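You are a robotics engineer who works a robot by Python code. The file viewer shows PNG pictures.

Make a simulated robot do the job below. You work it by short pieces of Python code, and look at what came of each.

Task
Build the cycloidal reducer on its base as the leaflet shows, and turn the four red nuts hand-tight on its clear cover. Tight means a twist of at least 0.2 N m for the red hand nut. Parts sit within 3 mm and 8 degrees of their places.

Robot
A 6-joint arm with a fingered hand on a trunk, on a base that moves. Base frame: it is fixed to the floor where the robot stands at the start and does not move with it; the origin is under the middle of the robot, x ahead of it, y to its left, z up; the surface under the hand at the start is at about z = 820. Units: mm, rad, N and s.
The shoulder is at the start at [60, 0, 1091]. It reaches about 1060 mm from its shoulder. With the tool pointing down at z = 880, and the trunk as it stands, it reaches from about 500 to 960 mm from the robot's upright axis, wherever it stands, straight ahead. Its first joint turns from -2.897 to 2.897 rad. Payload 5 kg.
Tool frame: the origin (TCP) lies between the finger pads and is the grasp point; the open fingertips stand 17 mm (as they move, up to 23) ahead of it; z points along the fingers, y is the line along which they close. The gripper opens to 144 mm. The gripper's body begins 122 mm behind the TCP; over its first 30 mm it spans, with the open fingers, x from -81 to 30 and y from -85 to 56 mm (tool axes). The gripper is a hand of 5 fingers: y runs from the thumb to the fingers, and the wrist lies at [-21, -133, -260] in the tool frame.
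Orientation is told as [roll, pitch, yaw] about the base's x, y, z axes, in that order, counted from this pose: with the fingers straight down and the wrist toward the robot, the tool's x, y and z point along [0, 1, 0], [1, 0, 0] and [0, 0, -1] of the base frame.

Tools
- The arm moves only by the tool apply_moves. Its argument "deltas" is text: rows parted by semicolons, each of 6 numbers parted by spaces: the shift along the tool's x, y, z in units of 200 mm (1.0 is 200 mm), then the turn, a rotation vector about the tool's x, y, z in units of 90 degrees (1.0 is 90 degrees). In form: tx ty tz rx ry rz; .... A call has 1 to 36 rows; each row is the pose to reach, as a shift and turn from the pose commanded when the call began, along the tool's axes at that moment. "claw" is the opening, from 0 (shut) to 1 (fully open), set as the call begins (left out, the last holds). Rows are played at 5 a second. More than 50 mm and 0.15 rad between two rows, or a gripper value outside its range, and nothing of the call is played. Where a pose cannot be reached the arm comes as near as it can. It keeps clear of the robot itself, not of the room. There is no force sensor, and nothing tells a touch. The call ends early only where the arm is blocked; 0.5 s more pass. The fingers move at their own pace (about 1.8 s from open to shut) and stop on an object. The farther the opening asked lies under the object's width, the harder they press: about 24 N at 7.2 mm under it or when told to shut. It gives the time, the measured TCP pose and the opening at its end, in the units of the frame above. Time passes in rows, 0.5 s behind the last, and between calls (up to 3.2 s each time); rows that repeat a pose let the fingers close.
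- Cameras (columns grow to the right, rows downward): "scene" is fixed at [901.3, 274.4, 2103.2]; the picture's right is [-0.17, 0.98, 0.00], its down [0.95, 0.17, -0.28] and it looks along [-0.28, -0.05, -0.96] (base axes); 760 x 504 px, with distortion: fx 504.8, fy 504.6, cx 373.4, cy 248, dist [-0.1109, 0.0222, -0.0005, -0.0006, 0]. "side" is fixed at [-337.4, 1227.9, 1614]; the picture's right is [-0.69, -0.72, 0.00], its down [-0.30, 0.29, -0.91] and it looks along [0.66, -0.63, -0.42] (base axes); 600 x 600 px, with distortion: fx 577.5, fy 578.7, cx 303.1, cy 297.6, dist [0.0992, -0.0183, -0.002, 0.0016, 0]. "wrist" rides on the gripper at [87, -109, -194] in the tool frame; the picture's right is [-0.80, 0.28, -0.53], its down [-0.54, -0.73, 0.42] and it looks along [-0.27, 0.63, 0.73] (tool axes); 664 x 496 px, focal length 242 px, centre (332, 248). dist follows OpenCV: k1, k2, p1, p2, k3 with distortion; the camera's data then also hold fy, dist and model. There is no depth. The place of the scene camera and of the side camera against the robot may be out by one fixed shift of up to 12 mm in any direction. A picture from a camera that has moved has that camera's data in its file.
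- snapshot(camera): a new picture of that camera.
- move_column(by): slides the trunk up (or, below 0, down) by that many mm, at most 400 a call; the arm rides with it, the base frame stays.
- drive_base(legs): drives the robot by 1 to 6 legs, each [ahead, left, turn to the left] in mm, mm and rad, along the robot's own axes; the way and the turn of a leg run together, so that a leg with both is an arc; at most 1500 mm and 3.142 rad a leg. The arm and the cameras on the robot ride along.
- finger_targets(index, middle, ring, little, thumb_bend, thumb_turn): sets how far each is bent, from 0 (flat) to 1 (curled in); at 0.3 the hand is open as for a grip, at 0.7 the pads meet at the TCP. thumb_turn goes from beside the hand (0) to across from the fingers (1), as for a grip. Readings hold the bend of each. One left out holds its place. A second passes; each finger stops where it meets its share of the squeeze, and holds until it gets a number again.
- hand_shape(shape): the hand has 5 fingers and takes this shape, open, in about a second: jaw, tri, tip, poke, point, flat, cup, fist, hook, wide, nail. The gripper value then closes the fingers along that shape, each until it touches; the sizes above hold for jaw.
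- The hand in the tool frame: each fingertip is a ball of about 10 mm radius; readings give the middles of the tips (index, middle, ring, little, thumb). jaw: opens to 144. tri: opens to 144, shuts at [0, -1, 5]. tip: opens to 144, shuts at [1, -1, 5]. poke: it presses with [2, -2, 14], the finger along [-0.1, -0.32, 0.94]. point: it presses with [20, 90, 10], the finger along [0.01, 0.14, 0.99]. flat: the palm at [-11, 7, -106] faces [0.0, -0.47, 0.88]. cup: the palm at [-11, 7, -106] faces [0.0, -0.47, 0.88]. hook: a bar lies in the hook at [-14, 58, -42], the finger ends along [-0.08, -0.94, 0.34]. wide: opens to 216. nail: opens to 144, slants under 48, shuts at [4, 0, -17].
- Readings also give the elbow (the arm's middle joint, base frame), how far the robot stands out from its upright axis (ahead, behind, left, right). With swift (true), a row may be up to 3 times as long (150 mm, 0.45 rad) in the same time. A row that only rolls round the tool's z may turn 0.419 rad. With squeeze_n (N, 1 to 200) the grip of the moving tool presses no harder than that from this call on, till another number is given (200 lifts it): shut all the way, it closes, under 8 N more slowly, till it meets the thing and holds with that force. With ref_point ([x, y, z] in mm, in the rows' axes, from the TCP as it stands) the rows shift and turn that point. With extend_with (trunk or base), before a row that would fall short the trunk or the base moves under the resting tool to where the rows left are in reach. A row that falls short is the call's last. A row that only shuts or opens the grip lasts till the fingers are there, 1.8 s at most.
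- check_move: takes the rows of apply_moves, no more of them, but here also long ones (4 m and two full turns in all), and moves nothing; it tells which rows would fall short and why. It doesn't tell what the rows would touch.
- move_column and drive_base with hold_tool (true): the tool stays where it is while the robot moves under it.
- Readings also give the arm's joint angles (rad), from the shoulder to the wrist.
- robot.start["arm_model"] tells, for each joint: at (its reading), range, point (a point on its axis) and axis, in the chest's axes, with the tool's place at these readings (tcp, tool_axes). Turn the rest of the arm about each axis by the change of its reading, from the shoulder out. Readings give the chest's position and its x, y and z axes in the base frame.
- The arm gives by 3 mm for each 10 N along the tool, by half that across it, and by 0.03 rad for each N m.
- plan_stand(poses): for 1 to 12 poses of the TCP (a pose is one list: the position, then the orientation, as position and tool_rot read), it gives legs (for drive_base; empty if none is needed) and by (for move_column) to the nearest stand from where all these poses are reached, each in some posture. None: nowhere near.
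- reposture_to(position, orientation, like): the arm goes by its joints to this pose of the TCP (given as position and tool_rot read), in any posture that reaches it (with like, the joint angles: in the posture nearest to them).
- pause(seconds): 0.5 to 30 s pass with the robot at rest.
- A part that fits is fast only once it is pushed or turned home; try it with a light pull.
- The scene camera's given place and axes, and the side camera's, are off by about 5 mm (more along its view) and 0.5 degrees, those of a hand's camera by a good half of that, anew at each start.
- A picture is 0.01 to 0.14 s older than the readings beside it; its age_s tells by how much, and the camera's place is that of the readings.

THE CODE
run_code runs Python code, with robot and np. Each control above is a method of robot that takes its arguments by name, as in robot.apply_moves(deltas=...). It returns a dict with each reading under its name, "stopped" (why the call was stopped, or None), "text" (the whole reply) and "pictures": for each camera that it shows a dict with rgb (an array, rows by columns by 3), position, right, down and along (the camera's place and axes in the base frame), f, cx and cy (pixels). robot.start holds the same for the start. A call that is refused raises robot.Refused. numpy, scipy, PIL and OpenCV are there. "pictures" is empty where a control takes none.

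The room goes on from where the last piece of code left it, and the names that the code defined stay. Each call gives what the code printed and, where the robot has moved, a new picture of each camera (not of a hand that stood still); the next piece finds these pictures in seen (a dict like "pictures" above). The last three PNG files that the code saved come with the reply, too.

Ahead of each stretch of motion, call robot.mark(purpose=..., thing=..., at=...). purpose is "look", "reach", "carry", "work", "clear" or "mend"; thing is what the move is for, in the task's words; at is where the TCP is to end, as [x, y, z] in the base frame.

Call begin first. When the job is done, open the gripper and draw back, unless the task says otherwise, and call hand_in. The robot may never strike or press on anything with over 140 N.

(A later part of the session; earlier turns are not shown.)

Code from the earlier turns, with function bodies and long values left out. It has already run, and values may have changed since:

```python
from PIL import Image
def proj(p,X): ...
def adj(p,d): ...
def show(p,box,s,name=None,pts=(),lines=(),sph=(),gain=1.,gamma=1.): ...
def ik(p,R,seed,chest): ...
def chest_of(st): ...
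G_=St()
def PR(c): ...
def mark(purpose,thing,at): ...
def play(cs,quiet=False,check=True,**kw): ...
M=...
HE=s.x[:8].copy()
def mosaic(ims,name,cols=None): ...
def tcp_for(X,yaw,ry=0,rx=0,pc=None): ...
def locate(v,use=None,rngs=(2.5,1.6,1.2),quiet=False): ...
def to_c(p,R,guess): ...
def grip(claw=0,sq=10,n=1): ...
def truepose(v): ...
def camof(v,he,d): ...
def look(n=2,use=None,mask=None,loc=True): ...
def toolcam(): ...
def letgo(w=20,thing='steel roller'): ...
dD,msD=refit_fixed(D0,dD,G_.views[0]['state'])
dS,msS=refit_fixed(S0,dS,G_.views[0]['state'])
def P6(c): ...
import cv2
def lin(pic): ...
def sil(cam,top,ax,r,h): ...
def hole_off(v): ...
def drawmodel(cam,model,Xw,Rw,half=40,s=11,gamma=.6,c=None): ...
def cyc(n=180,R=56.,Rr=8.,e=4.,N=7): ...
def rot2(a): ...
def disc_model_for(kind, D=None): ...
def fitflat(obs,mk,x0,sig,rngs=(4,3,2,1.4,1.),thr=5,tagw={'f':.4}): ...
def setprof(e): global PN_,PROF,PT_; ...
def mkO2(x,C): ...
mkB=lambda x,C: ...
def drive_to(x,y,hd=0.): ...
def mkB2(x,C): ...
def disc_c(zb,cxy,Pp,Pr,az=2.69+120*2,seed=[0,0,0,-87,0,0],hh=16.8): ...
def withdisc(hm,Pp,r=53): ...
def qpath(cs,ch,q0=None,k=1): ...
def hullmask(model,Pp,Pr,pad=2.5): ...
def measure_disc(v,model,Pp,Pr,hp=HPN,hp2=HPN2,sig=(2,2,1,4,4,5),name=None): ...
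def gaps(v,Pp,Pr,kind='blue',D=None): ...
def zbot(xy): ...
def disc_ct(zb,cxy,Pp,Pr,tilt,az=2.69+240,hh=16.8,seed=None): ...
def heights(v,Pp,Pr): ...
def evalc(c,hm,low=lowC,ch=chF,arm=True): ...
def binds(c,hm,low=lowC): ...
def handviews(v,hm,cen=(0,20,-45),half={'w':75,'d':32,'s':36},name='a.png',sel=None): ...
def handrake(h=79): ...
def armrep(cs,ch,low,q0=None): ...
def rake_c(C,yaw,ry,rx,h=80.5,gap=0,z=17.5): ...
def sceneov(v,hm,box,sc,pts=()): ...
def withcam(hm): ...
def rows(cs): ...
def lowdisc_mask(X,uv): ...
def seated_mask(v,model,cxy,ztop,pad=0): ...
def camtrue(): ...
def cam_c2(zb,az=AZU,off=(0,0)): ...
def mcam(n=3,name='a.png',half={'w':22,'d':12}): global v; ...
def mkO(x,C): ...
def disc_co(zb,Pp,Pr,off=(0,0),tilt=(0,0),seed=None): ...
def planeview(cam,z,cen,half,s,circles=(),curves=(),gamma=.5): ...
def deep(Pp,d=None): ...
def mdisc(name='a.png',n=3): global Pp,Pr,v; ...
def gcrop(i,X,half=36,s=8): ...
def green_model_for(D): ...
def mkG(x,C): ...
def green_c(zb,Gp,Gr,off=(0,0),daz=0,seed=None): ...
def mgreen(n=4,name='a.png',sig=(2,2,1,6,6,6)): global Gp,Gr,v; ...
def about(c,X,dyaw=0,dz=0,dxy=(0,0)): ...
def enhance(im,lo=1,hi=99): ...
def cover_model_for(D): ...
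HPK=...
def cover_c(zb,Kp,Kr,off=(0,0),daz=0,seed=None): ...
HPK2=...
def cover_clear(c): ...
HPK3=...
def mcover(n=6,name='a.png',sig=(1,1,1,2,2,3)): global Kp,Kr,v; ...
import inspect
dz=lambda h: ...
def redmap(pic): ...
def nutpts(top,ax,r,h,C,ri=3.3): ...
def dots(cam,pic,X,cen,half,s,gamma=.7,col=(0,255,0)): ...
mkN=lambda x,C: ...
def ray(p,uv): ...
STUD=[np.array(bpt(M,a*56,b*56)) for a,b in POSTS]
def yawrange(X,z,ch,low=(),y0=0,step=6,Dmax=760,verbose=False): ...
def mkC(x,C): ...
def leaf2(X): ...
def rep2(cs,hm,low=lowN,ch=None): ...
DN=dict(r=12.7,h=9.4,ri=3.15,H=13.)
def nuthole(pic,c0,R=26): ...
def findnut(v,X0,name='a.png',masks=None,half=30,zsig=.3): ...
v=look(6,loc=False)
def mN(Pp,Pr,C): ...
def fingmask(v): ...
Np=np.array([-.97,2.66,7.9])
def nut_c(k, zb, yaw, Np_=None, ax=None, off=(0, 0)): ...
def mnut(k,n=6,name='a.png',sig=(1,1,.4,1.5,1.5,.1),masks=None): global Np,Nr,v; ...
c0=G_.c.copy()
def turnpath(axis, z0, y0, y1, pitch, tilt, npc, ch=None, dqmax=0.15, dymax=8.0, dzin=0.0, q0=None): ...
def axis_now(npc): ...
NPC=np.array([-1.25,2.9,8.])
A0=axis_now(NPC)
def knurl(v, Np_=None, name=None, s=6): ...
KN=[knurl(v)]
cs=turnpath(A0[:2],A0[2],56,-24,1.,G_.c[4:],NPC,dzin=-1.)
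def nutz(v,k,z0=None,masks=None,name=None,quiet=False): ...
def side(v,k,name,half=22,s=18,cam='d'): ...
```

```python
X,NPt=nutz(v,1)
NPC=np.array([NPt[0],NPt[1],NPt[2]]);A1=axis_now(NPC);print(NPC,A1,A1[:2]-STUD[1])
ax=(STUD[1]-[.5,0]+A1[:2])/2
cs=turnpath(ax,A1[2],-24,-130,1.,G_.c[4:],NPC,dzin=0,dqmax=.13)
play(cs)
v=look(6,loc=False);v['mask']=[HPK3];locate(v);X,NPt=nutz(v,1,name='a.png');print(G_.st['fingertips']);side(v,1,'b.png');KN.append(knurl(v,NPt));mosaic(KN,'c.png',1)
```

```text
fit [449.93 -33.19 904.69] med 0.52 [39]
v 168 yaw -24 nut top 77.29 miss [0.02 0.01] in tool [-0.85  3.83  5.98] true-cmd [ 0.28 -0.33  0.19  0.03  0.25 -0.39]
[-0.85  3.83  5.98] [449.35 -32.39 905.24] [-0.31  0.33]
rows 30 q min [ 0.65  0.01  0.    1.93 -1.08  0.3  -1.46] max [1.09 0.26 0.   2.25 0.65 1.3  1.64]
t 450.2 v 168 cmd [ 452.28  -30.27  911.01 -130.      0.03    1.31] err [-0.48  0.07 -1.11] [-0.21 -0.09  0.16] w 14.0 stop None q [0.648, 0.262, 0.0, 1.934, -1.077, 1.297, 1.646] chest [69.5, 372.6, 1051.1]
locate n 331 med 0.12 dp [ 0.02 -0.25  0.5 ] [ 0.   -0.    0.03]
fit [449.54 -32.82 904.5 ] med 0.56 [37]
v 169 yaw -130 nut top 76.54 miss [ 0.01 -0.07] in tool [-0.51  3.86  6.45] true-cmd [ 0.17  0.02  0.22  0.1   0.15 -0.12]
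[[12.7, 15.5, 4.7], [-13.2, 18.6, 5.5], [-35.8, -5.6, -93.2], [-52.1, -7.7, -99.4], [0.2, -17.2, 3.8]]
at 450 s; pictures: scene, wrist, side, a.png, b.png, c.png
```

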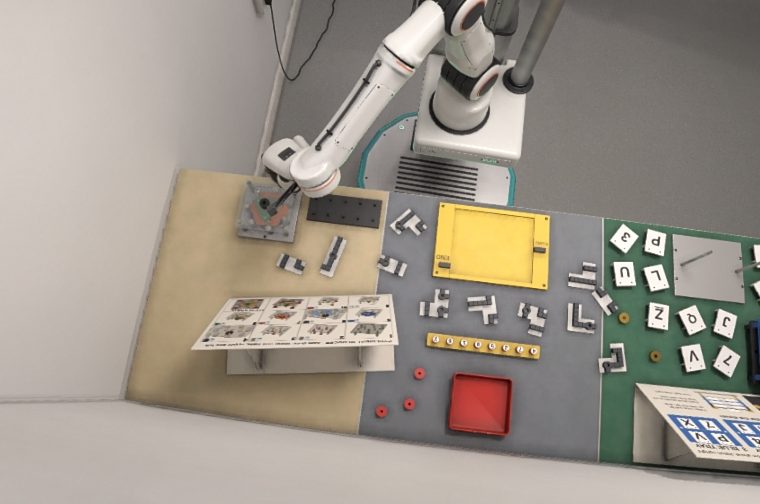

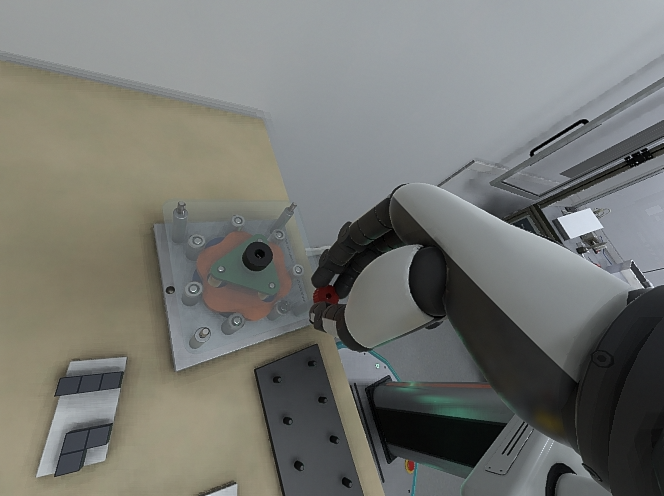

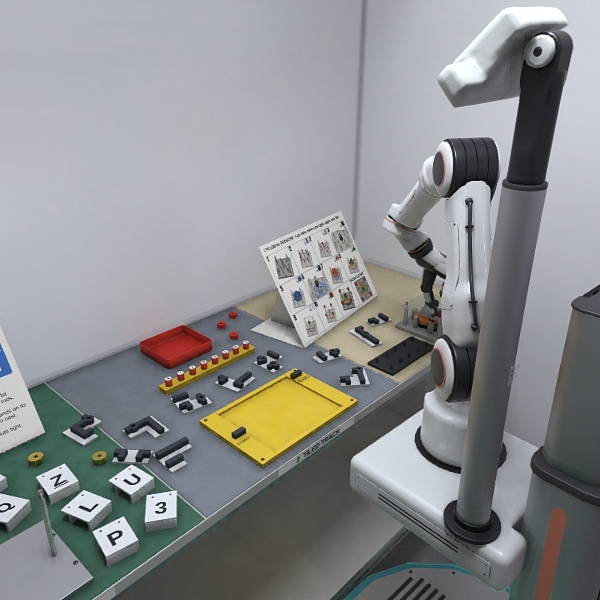

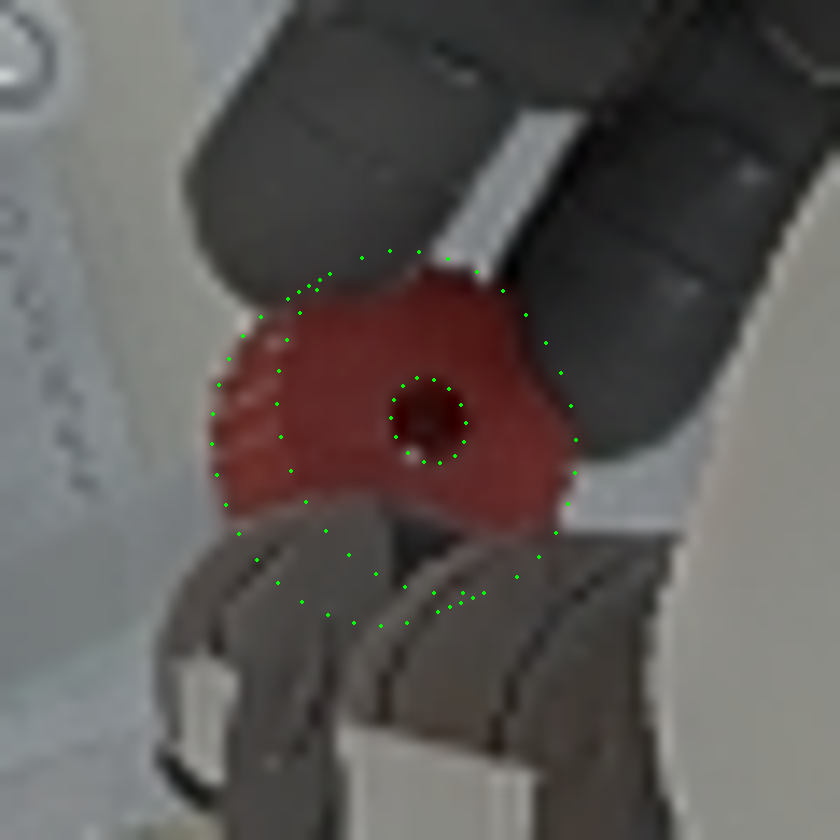

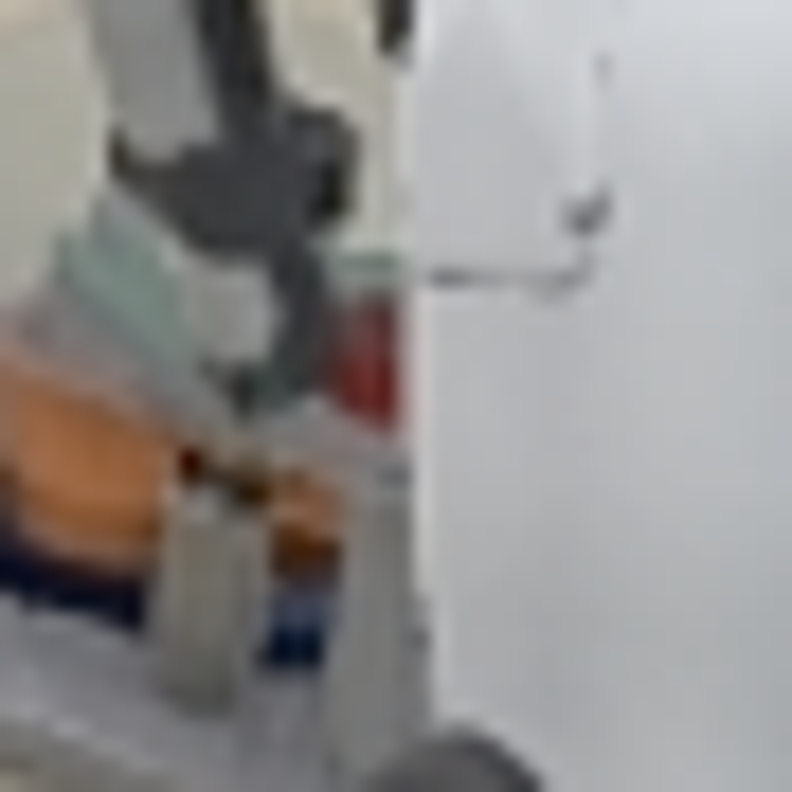

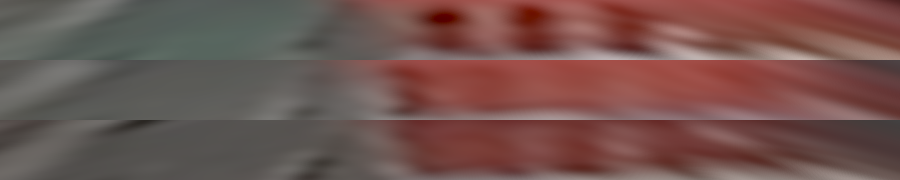

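```python
NPC=NPt.copy();A1=axis_now(NPC);print(A1[:2]-STUD[1])
cs=turnpath(A1[:2],A1[2],-130,-262,1.,G_.c[4:],NPC,dzin=0,dqmax=.15)
play(cs)
v=look(6,loc=False);v['mask']=[HPK3];locate(v);X,NPt=nutz(v,1,name='a.png');print(G_.st['fingertips']);side(v,1,'b.png');KN.append(knurl(v,NPt));mosaic(KN,'c.png',1)
```

```text
[-0.16 -0.07]
rows 21 q min [ 0.64  0.26  0.    1.28 -1.08  1.3   1.64] max [ 0.98  0.69  0.    1.93 -0.48  2.24  2.82]
t 454.6 v 169 cmd [ 449.51  -36.53  910.64 -262.      0.03    1.31] err [-1.71  0.33 -0.64] [ 0.26  0.13 -0.14] w 13.6 stop None q [0.981, 0.674, 0.0, 1.311, -0.482, 2.145, 2.817] chest [69.5, 372.4, 1051.1]
locate n 294 med 0.13 dp [ 1.01  0.62 -0.1 ] [ 0.01 -0.04  0.08]
fit [449.9  -32.57 903.54] med 0.46 [40]
v 170 yaw -262 nut top 75.74 miss [ 0.11 -0.06] in tool [-0.29  3.51  6.24] true-cmd [ 0.45  0.35 -0.44 -0.01  0.06 -0.25]
[[12.7, 15.5, 4.7], [-13.2, 18.6, 5.5], [-35.8, -5.6, -93.2], [-52.1, -7.7, -99.4], [0.2, -17.2, 3.8]]
at 455 s; pictures: scene, wrist, side, a.png, b.png, c.png
```

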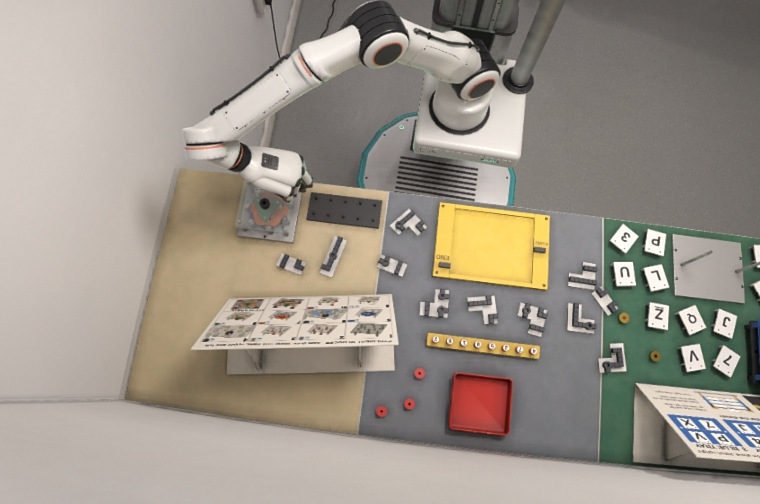

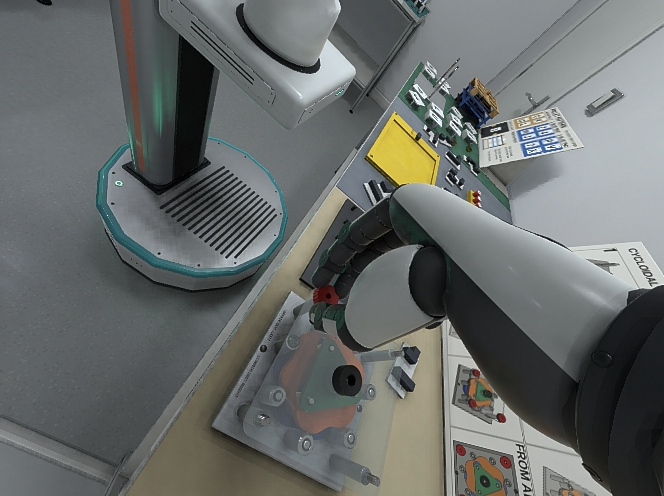

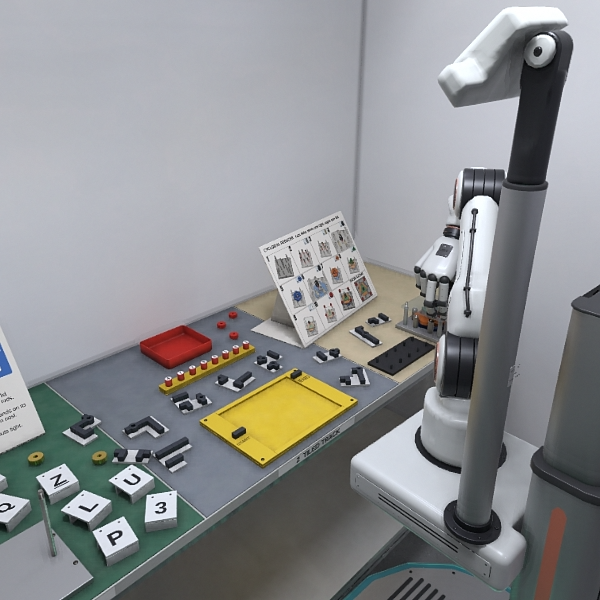

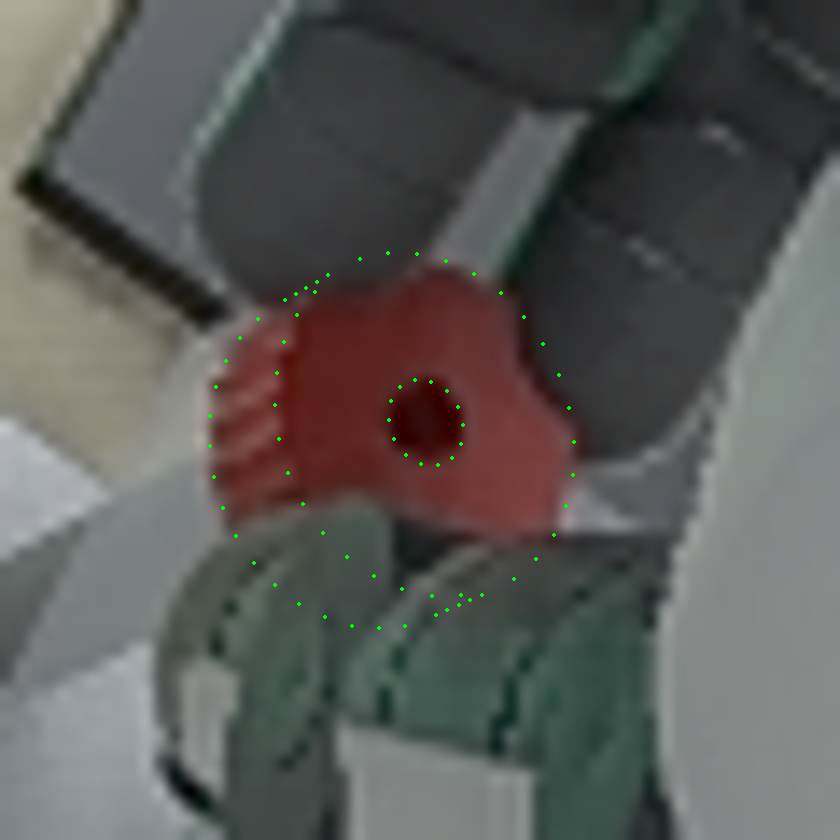

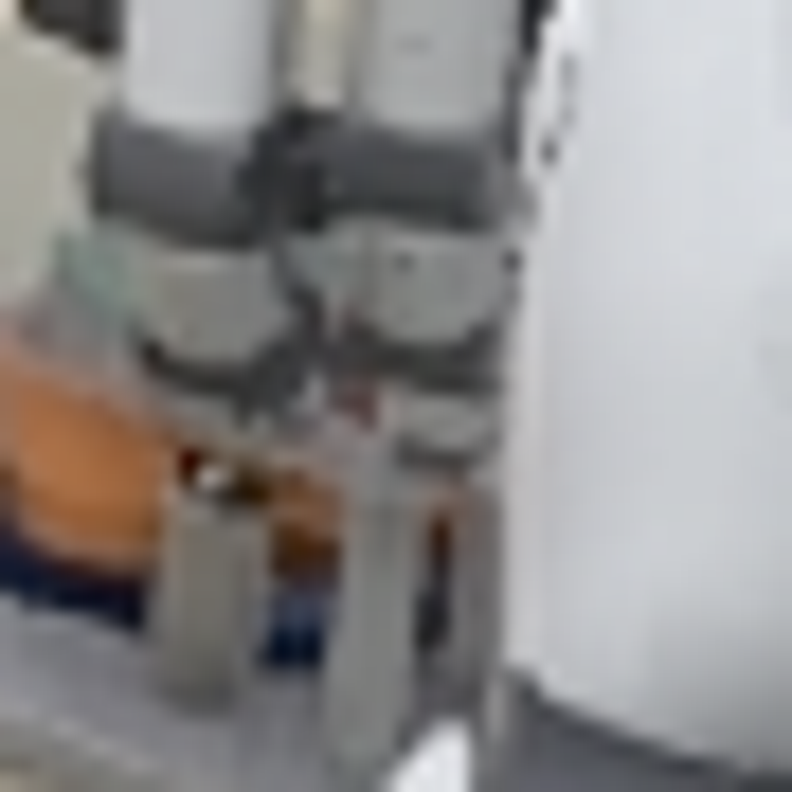

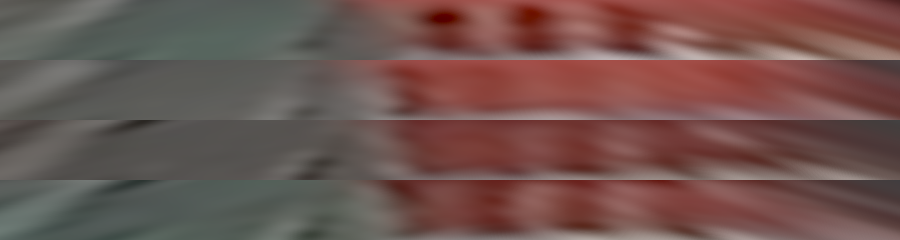

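```python
def backpath(k,y1,zt,dpxy=(.5,.1),npc=(-.4,3.2,0),dymax=13.,dqmax=.28,lift=2.):
    c0=G_.c.copy();ax=STUD[k]-dpxy;y0=c0[3]
    ch=chest_of(G_.st);ys=np.linspace(y0+3,y1-3,int(abs(y1-y0)/2));q=np.array(G_.st['joint angles'],float);Q=[]
    for y in ys: q,e=ik(*PR([*ax,zt+lift,y,0,0]),q,ch);assert e<1e-4;Q.append(q)
    Q=np.array(Q);h=abs(ys[1]-ys[0]);rate=np.abs(np.diff(Q,axis=0)).max(1)/h
    u=np.minimum(dymax,dqmax/rate);u=np.r_[u[0],np.minimum(u[1:],u[:-1]),u[-1]];u[0]=u[-1]=4.5
    for i in range(1,len(ys)): u[i]=min(u[i],np.sqrt(u[i-1]**2+2*3*h))
    for i in range(len(ys)-2,-1,-1): u[i]=min(u[i],np.sqrt(u[i+1]**2+2*3*h))
    t=np.r_[0,np.cumsum(h/(.5*(u[1:]+u[:-1])))];n=int(np.ceil(t[-1]));yy=np.interp(np.linspace(0,t[-1],n+1),t,ys)
    print('rows',n+2,'q min',Q.min(0).round(2),'max',Q.max(0).round(2))
    return [np.r_[ax,zt+lift,y,0,0] for y in yy]+[tcp_for(np.r_[ax,zt],y1,0,0,pc=np.array(npc))]
cs=backpath(1,58,910.9);print(np.diff([c[3] for c in cs]).round(1))
print(robot.check_move(deltas=rows(cs))['text'][:300])
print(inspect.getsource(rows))
```

```text
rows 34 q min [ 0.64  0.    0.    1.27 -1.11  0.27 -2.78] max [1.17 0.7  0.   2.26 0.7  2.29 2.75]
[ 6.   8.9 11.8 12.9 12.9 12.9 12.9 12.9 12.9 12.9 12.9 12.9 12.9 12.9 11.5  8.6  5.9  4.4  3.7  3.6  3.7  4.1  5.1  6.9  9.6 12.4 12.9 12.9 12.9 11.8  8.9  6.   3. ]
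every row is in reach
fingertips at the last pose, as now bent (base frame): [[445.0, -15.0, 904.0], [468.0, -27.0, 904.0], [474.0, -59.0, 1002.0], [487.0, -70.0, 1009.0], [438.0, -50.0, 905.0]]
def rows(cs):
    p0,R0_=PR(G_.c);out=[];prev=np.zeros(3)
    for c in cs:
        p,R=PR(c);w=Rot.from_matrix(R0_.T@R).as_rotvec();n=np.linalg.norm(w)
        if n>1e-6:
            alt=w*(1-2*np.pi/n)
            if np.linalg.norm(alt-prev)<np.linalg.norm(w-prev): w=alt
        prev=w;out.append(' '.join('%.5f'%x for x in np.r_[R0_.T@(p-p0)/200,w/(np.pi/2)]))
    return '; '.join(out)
at 455 s; pictures: scene, wrist, side
```

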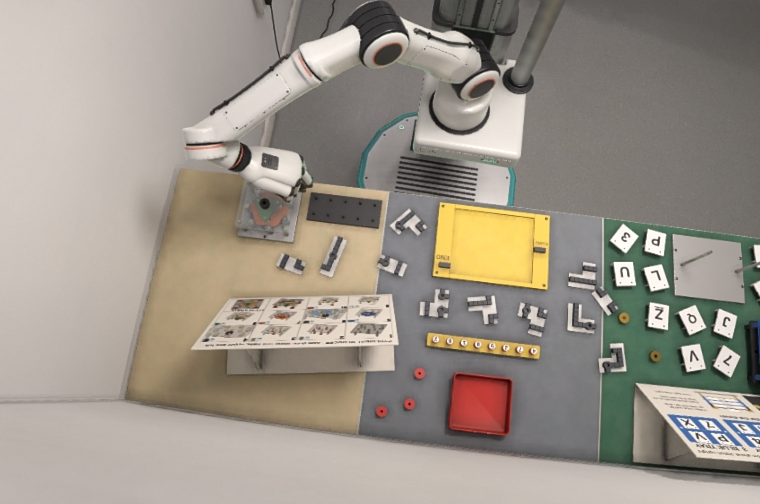

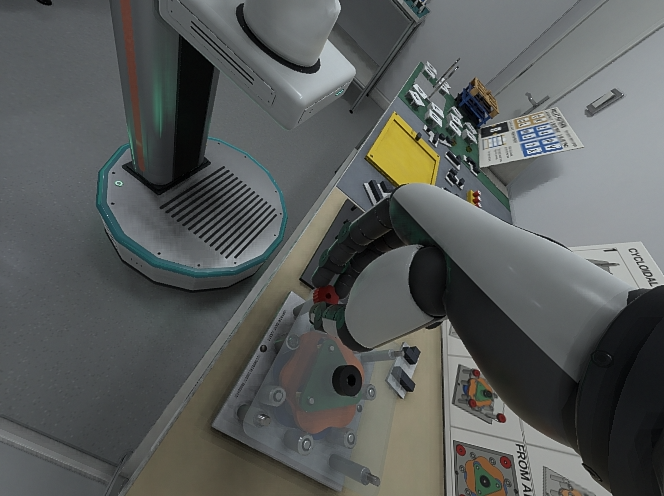

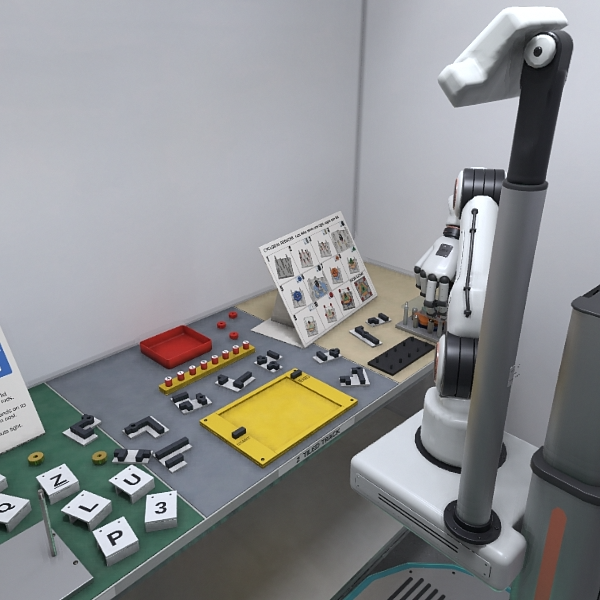

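```python
letgo(40,'red nut')
v=look(5,loc=False);v['mask']=[HPK];locate(v);X,NPt=nutz(v,1,masks=[HPK],name='b.png')
mark('reach','red nut',cs[-1]);play(cs)
v=look(5,loc=False);v['mask']=[HPK];locate(v);X,NPt=nutz(v,1,masks=[HPK],name='a.png');print(G_.st['fingertips'])
```

```text
t 456.3 v 170 cmd [ 449.51  -36.53  910.64 -262.      0.03    1.31] err [ 0.39 -0.47 -0.64] [ 0.12 -0.07  0.15] w 39.7 stop None q [0.981, 0.675, 0.0, 1.311, -0.478, 2.14, 2.815] chest [69.8, 372.2, 1051.1]
locate n 297 med 0.15 dp [ 0.81  0.73 -0.43] [ 0.04 -0.06  0.  ]
fit [449.92 -32.35 903.65] med 0.5 [61]
v 171 yaw -262 nut top 76.12 miss [ 0.03 -0.02] in tool [0.68 4.59 5.17] true-cmd [ 1.47 -0.56 -1.09  0.09 -0.18 -0.19]
t 463.5 v 171 cmd [447.13 -35.32 910.9   58.     0.     0.  ] err [-0.03  0.12 -1.6 ] [-0.18 -0.29  0.1 ] w 39.7 stop None q [1.112, 0.539, 0.0, 1.534, 0.002, 1.756, -2.84] chest [69.5, 372.2, 1051.1]
locate n 309 med 0.09 dp [0.07 0.01 0.22] [-0.01  0.01  0.03]
fit [449.86 -32.67 904.22] med 0.52 [62]
v 172 yaw 58 nut top 76.33 miss [ 0.01 -0.02] in tool [0.08 3.35 5.57] true-cmd [ 0.81 -0.29 -0.83  0.11 -0.33 -0.02]
[[12.4, 29.3, 6.1], [-12.6, 30.5, 6.4], [-35.6, -9.7, -78.6], [-51.1, -12.1, -86.6], [0.2, -31.7, 3.9]]
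at 464 s; pictures: scene, wrist, side, b.png, a.png
```

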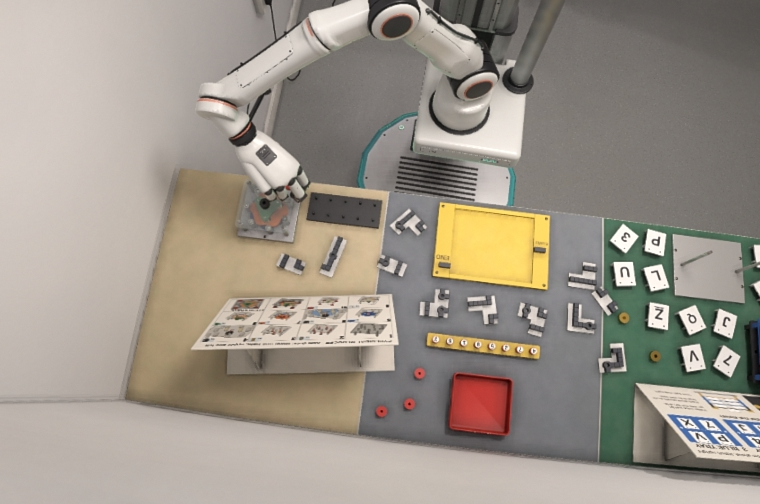

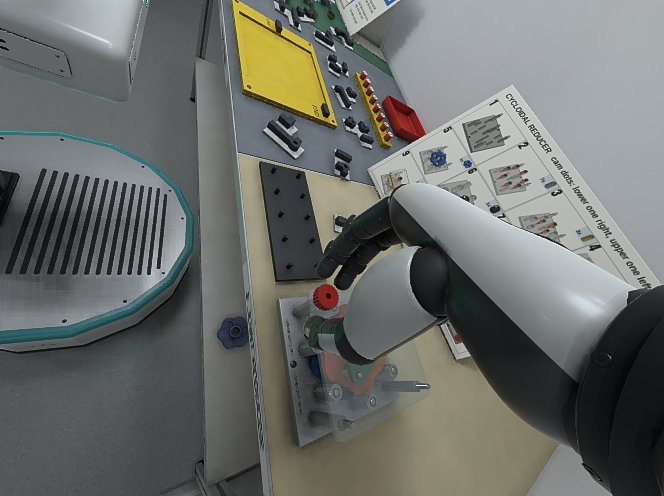

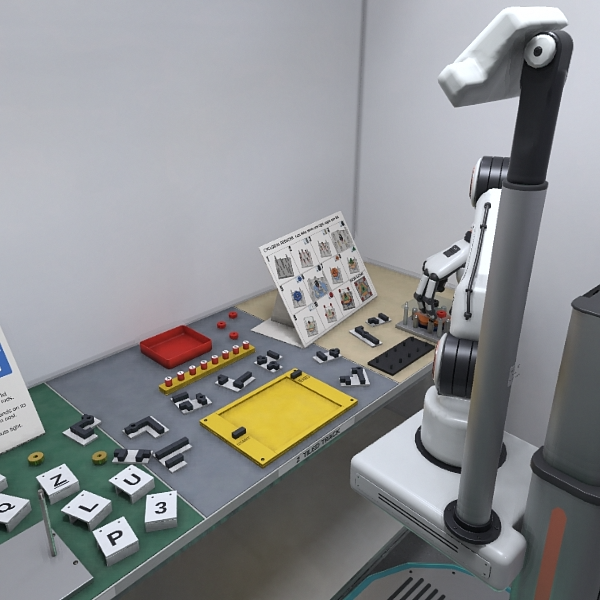

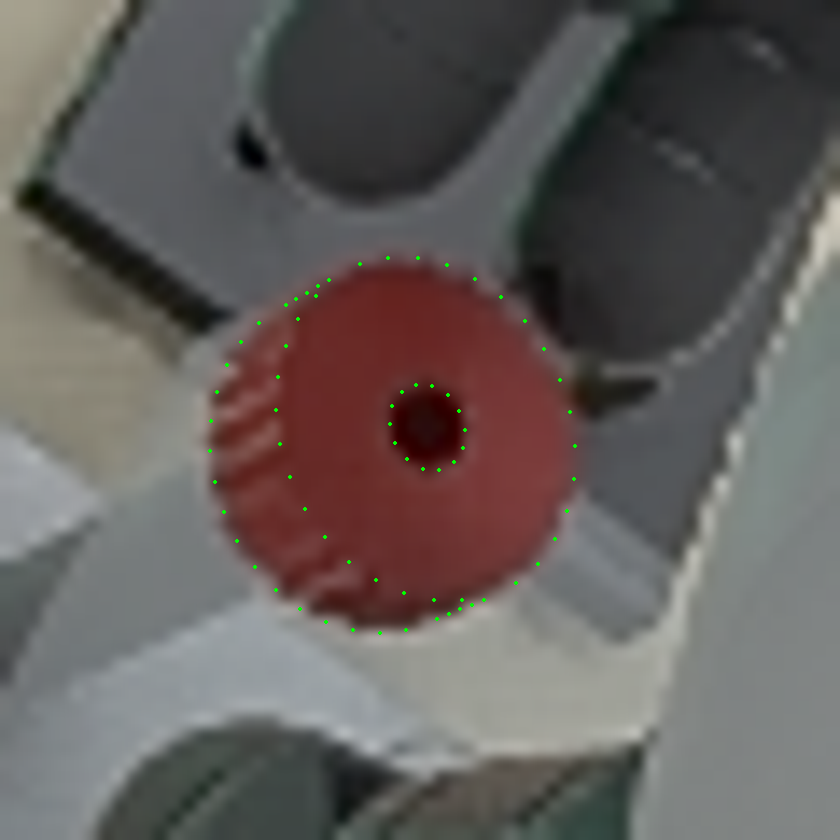

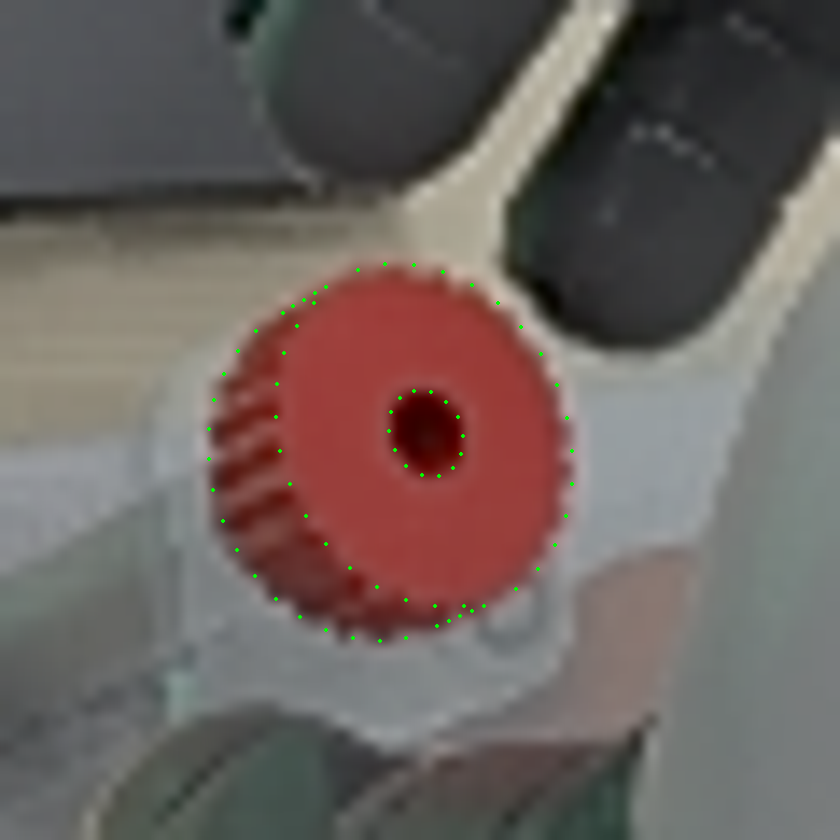

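```python
mark('work','red nut',G_.c)
c1=G_.c+dz(.8);r=play([c1,c1,c1,c1,c1],claw=0,squeeze_n=24,check=False)
v=look(5,loc=False);v['mask']=[HPK3];locate(v);X,NPt=nutz(v,1);KN=[knurl(v,NPt)];print(G_.st['fingertips'])
NPC=np.array([-.5,3.6,6.3]);A1=axis_now(NPC);print(A1[:2]-STUD[1])
cs=turnpath(STUD[1]-[.5,.1],A1[2],58,-110,1.25,G_.c[4:],NPC,dqmax=.15)
play(cs)
v=look(6,loc=False);v['mask']=[HPK3];locate(v);X,NPt=nutz(v,1,name='a.png');print(G_.st['fingertips']);KN.append(knurl(v,NPt));mosaic(KN,'c.png',1)
```

```text
t 466.0 v 172 cmd [447.13 -35.32 911.7   58.     0.     0.  ] err [-0.23 -0.28 -2.1 ] [ 0.02 -0.08 -0.13] w 16.1 stop None q [1.112, 0.541, 0.0, 1.532, 0.002, 1.756, -2.834] chest [69.7, 372.2, 1051.1]
locate n 314 med 0.1 dp [ 1.12  0.3  -0.13] [-0.05 -0.01  0.08]
fit [449.95 -32.8  904.4 ] med 0.48 [41]
v 173 yaw 58 nut top 76.57 miss [ 0.06 -0.17] in tool [0.3  2.77 5.1 ] true-cmd [ 1.37 -0.07 -1.86 -0.08 -0.12 -0.02]
[[12.1, 17.1, 5.1], [-11.9, 17.9, 4.8], [-35.1, -7.2, -92.1], [-51.9, -8.7, -100.0], [-0.3, -18.0, 4.7]]
[-0.2   0.19]
rows 37 q min [ 0.66 -0.    0.    1.53 -1.12  0.26 -2.84] max [1.18 0.54 0.   2.27 0.71 1.76 1.53]
t 470.2 v 173 cmd [447.08 -29.84 911.33 -47.16   0.     0.  ] err [ 0.22 -1.16 -1.73] [ 0.07 -0.25 -0.28] w 14.7 stop None q [0.991, 0.016, 0.0, 2.255, 0.346, 0.286, -0.606] chest [69.4, 372.5, 1051.1]
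t 474.1 v 173 cmd [ 450.86  -29.61  911.12 -110.      0.      0.  ] err [ 0.04 -0.19 -1.72] [-0.08 -0.22 -0.07] w 15.3 stop None q [0.667, 0.154, 0.0, 2.087, -1.117, 1.016, 1.543] chest [69.4, 372.6, 1051.1]
locate n 302 med 0.13 dp [-0.72  0.12  0.15] [0.03 0.01 0.09]
fit [449.47 -33.04 904.05] med 0.55 [38]
v 174 yaw -110 nut top 76.35 miss [ 0.09 -0.14] in tool [0.39 3.29 5.48] true-cmd [-0.38 -0.01 -1.11 -0.03  0.28  0.02]
[[12.2, 16.7, 5.9], [-11.7, 17.5, 4.9], [-35.4, -6.1, -93.2], [-51.9, -8.7, -100.0], [0.8, -16.7, 3.2]]
at 474 s; pictures: scene, wrist, side, a.png, c.png
```

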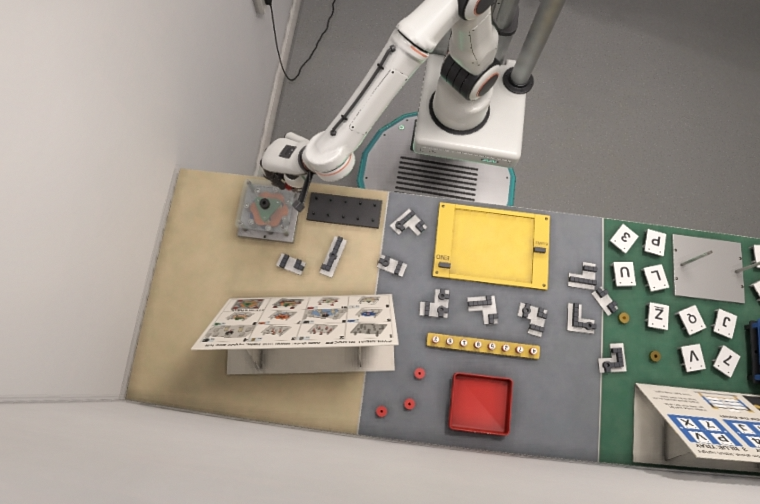

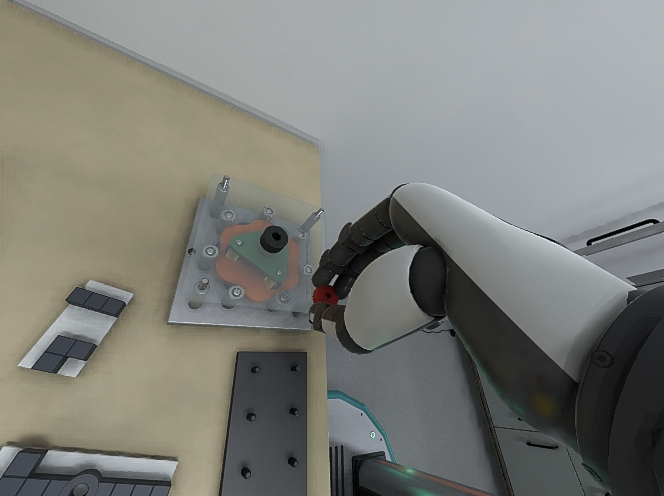

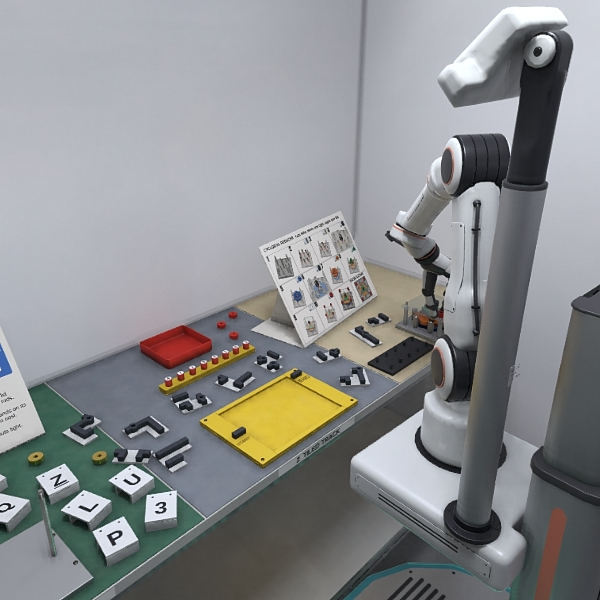

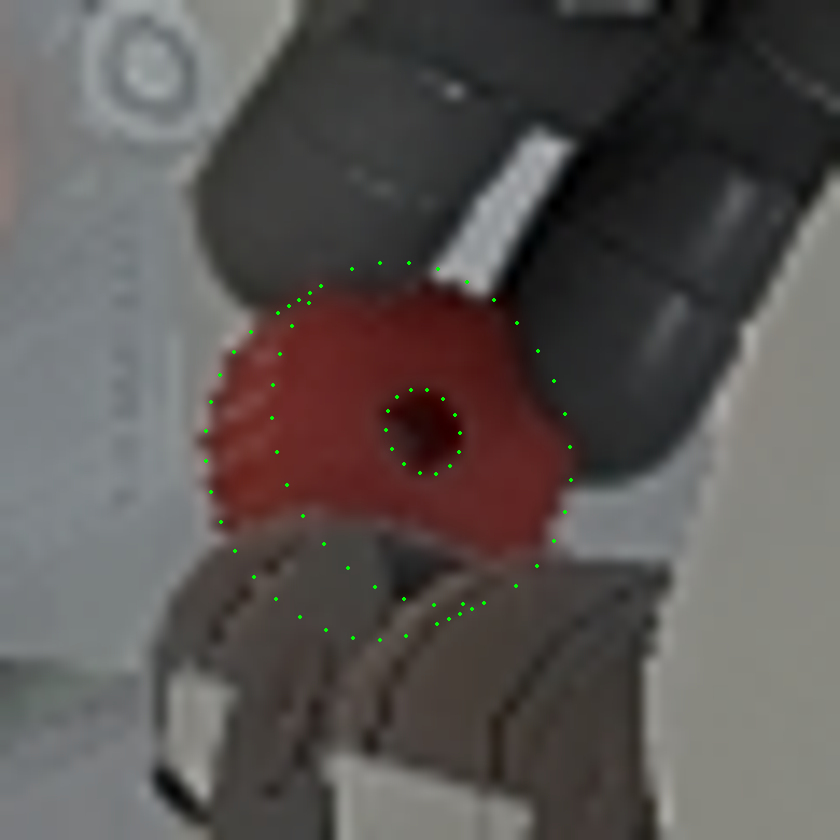

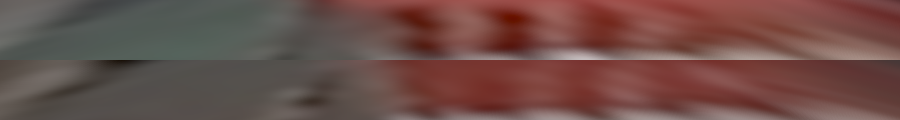

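```python
A1=axis_now(NPC)
cs=turnpath(A1[:2],A1[2],-110,-264,1.,G_.c[4:],NPC,dqmax=.15)
play(cs)
v=look(6,loc=False);v['mask']=[HPK3];locate(v);X,NPt=nutz(v,1,name='a.png');print(G_.st['fingertips']);KN.append(knurl(v,NPt));mosaic(KN,'c.png',1)
```

```text
rows 23 q min [ 0.63  0.15  0.    1.25 -1.12  1.03  1.53] max [ 0.99  0.71  0.    2.08 -0.47  2.29  2.83]
t 478.9 v 174 cmd [ 449.04  -36.45  910.69 -264.      0.      0.  ] err [ 1.06  0.45 -1.09] [ 0.03  0.23 -0.03] w 15.4 stop None q [0.99, 0.691, 0.0, 1.295, -0.475, 2.166, 2.829] chest [69.6, 372.3, 1051.1]
locate n 309 med 0.14 dp [ 0.52  0.44 -0.41] [ 0.06 -0.04  0.13]
fit [449.79 -32.67 903.07] med 0.35 [43]
v 175 yaw -264 nut top 75.06 miss [ 0.07 -0.04] in tool [0.27 3.35 5.6 ] true-cmd [ 1.34  0.37 -1.88  0.13  0.24 -0.2 ]
[[13.6, 16.1, 5.6], [-13.0, 17.9, 5.6], [-35.4, -6.1, -93.2], [-51.9, -8.7, -100.0], [-0.2, -17.4, 2.3]]
at 479 s; pictures: scene, wrist, side, a.png, c.png
```

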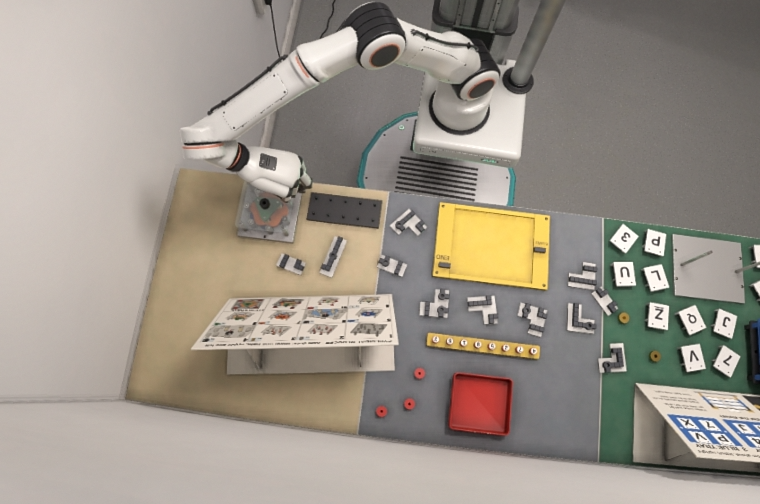

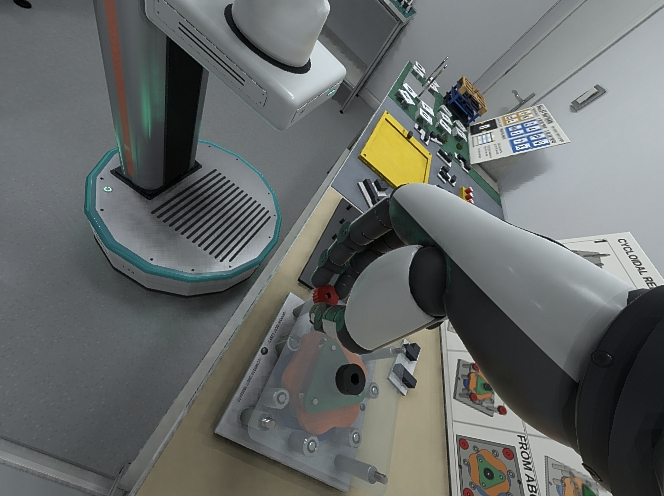

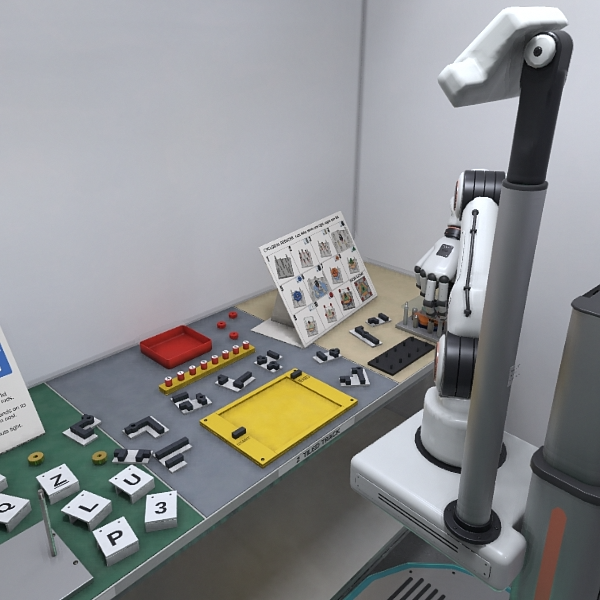

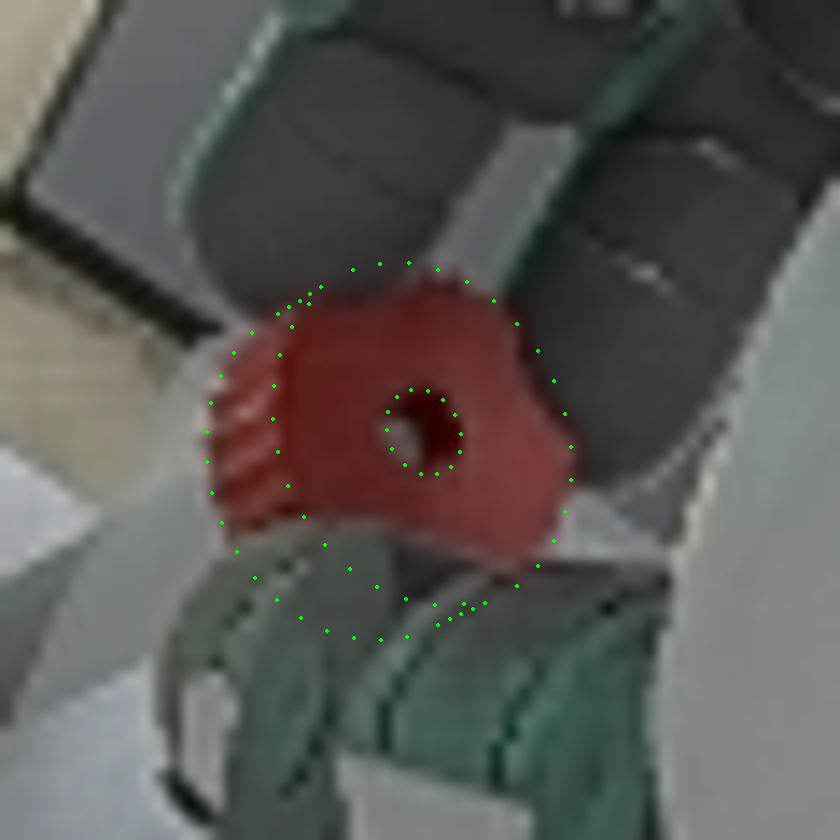

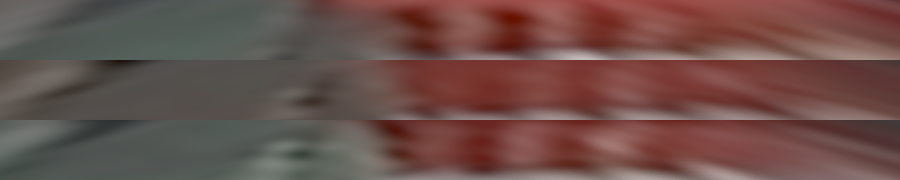

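```python
letgo(40,'red nut')
v=look(5,loc=False);v['mask']=[HPK];locate(v);X,NPt=nutz(v,1,masks=[HPK],name='b.png')
cs=backpath(1,58,911.2);mark('reach','red nut',cs[-1]);play(cs)
v=look(5,loc=False);v['mask']=[HPK];locate(v);X,NPt=nutz(v,1,masks=[HPK],name='b.png')
mark('work','red nut',G_.c);grip(0,24,2)
def chk(k,n=6,name='a.png'):
    global v,X,NPt
    v=look(n,loc=False);v['mask']=[HPK3];locate(v);X,NPt=nutz(v,k,name=name);print(G_.st['fingertips'][:2],G_.st['fingertips'][4],G_.st['bend']);KN.append(knurl(v,NPt));mosaic(KN,'c.png',1)
KN=[];chk(1)
A1=axis_now(NPC)
cs=turnpath(STUD[1]-[.5,.1],A1[2],58,-34,1.,G_.c[4:],NPC,dqmax=.15);play(cs);chk(1)
```

```text
t 480.4 v 175 cmd [ 449.04  -36.45  910.69 -264.      0.      0.  ] err [ 0.86  0.05 -1.49] [ 0.01 -0.06  0.09] w 39.2 stop None q [0.991, 0.688, 0.0, 1.297, -0.471, 2.162, 2.824] chest [69.8, 372.1, 1051.1]
locate n 304 med 0.15 dp [ 0.23  0.4  -0.09] [ 0.03 -0.03  0.03]
fit [449.82 -32.5  903.01] med 0.45 [59]
v 176 yaw -264 nut top 75.22 miss [ 0.02 -0.01] in tool [0.25 4.45 5.9 ] true-cmd [ 1.35 -0.68 -1.41  0.18 -0.11 -0.06]
rows 34 q min [ 0.64  0.    0.    1.27 -1.11  0.27 -2.78] max [1.17 0.7  0.   2.26 0.7  2.29 2.78]
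t 487.6 v 176 cmd [447.13 -35.32 911.2   58.     0.     0.  ] err [ 1.17  0.32 -1.7 ] [ 0.13 -0.22 -0.07] w 39.2 stop None q [1.114, 0.546, 0.0, 1.527, 0.002, 1.765, -2.841] chest [69.6, 372.1, 1051.1]
locate n 313 med 0.09 dp [ 0.42 -0.08  0.15] [-0.04 -0.02  0.1 ]
fit [449.84 -32.66 903.55] med 0.4 [62]
v 177 yaw 58 nut top 75.64 miss [ 0.   -0.01] in tool [1.03 3.38 6.21] true-cmd [ 1.58 -0.84 -1.2  -0.01 -0.17 -0.32]
t 489.5 v 177 cmd [447.13 -35.32 911.2   58.     0.     0.  ] err [-0.13 -0.38 -2.  ] [ 0.18 -0.04 -0.25] w 16.3 stop None q [1.114, 0.546, 0.0, 1.527, 0.0, 1.763, -2.836] chest [69.7, 372.0, 1051.1]
[12.5, 17.8, 4.5] [0.1, -17.2, 3.5]
locate n 316 med 0.11 dp [ 0.81  0.1  -0.05] [-0.02 -0.03  0.08]
fit [450.52 -32.4  902.53] med 0.48 [37]
v 178 yaw 58 nut top 75.62 miss [ 0. -0.] in tool [0.78 3.96 5.53] true-cmd [ 1.08 -1.19 -1.9  -0.19  0.   -0.25]
[[12.5, 17.8, 4.5], [-11.8, 18.0, 4.8]] [0.1, -17.2, 3.5] [0.66, 0.66, 1.0, 1.0, 0.66, 1.0]
rows 16 q min [ 1.06  0.05  0.    1.53 -0.    0.45 -2.84] max [ 1.18  0.54  0.    2.22  0.71  1.76 -1.24]
t 493.1 v 178 cmd [446.46 -30.39 910.94 -34.     0.     0.  ] err [-0.66 -0.81 -1.94] [-0.14 -0.32 -0.09] w 16.0 stop None q [1.065, 0.051, 0.0, 2.217, 0.693, 0.45, -1.264] chest [69.2, 372.6, 1051.1]
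locate n 269 med 0.1 dp [-0.04  0.14  0.17] [ 0.01 -0.    0.05]
fit [449.74 -32.96 903.45] med 0.32 [39]
v 179 yaw -34 nut top 75.62 miss [-0.01 -0.  ] in tool [0.25 3.91 5.81] true-cmd [-0.22 -0.34 -1.37 -0.06  0.11 -0.35]
[[12.1, 19.2, 5.4], [-12.5, 18.1, 5.2]] [0.1, -17.2, 3.5] [0.66, 0.66, 1.0, 1.0, 0.66, 1.0]
at 493 s; pictures: scene, wrist, side, b.png, a.png, c.png
```

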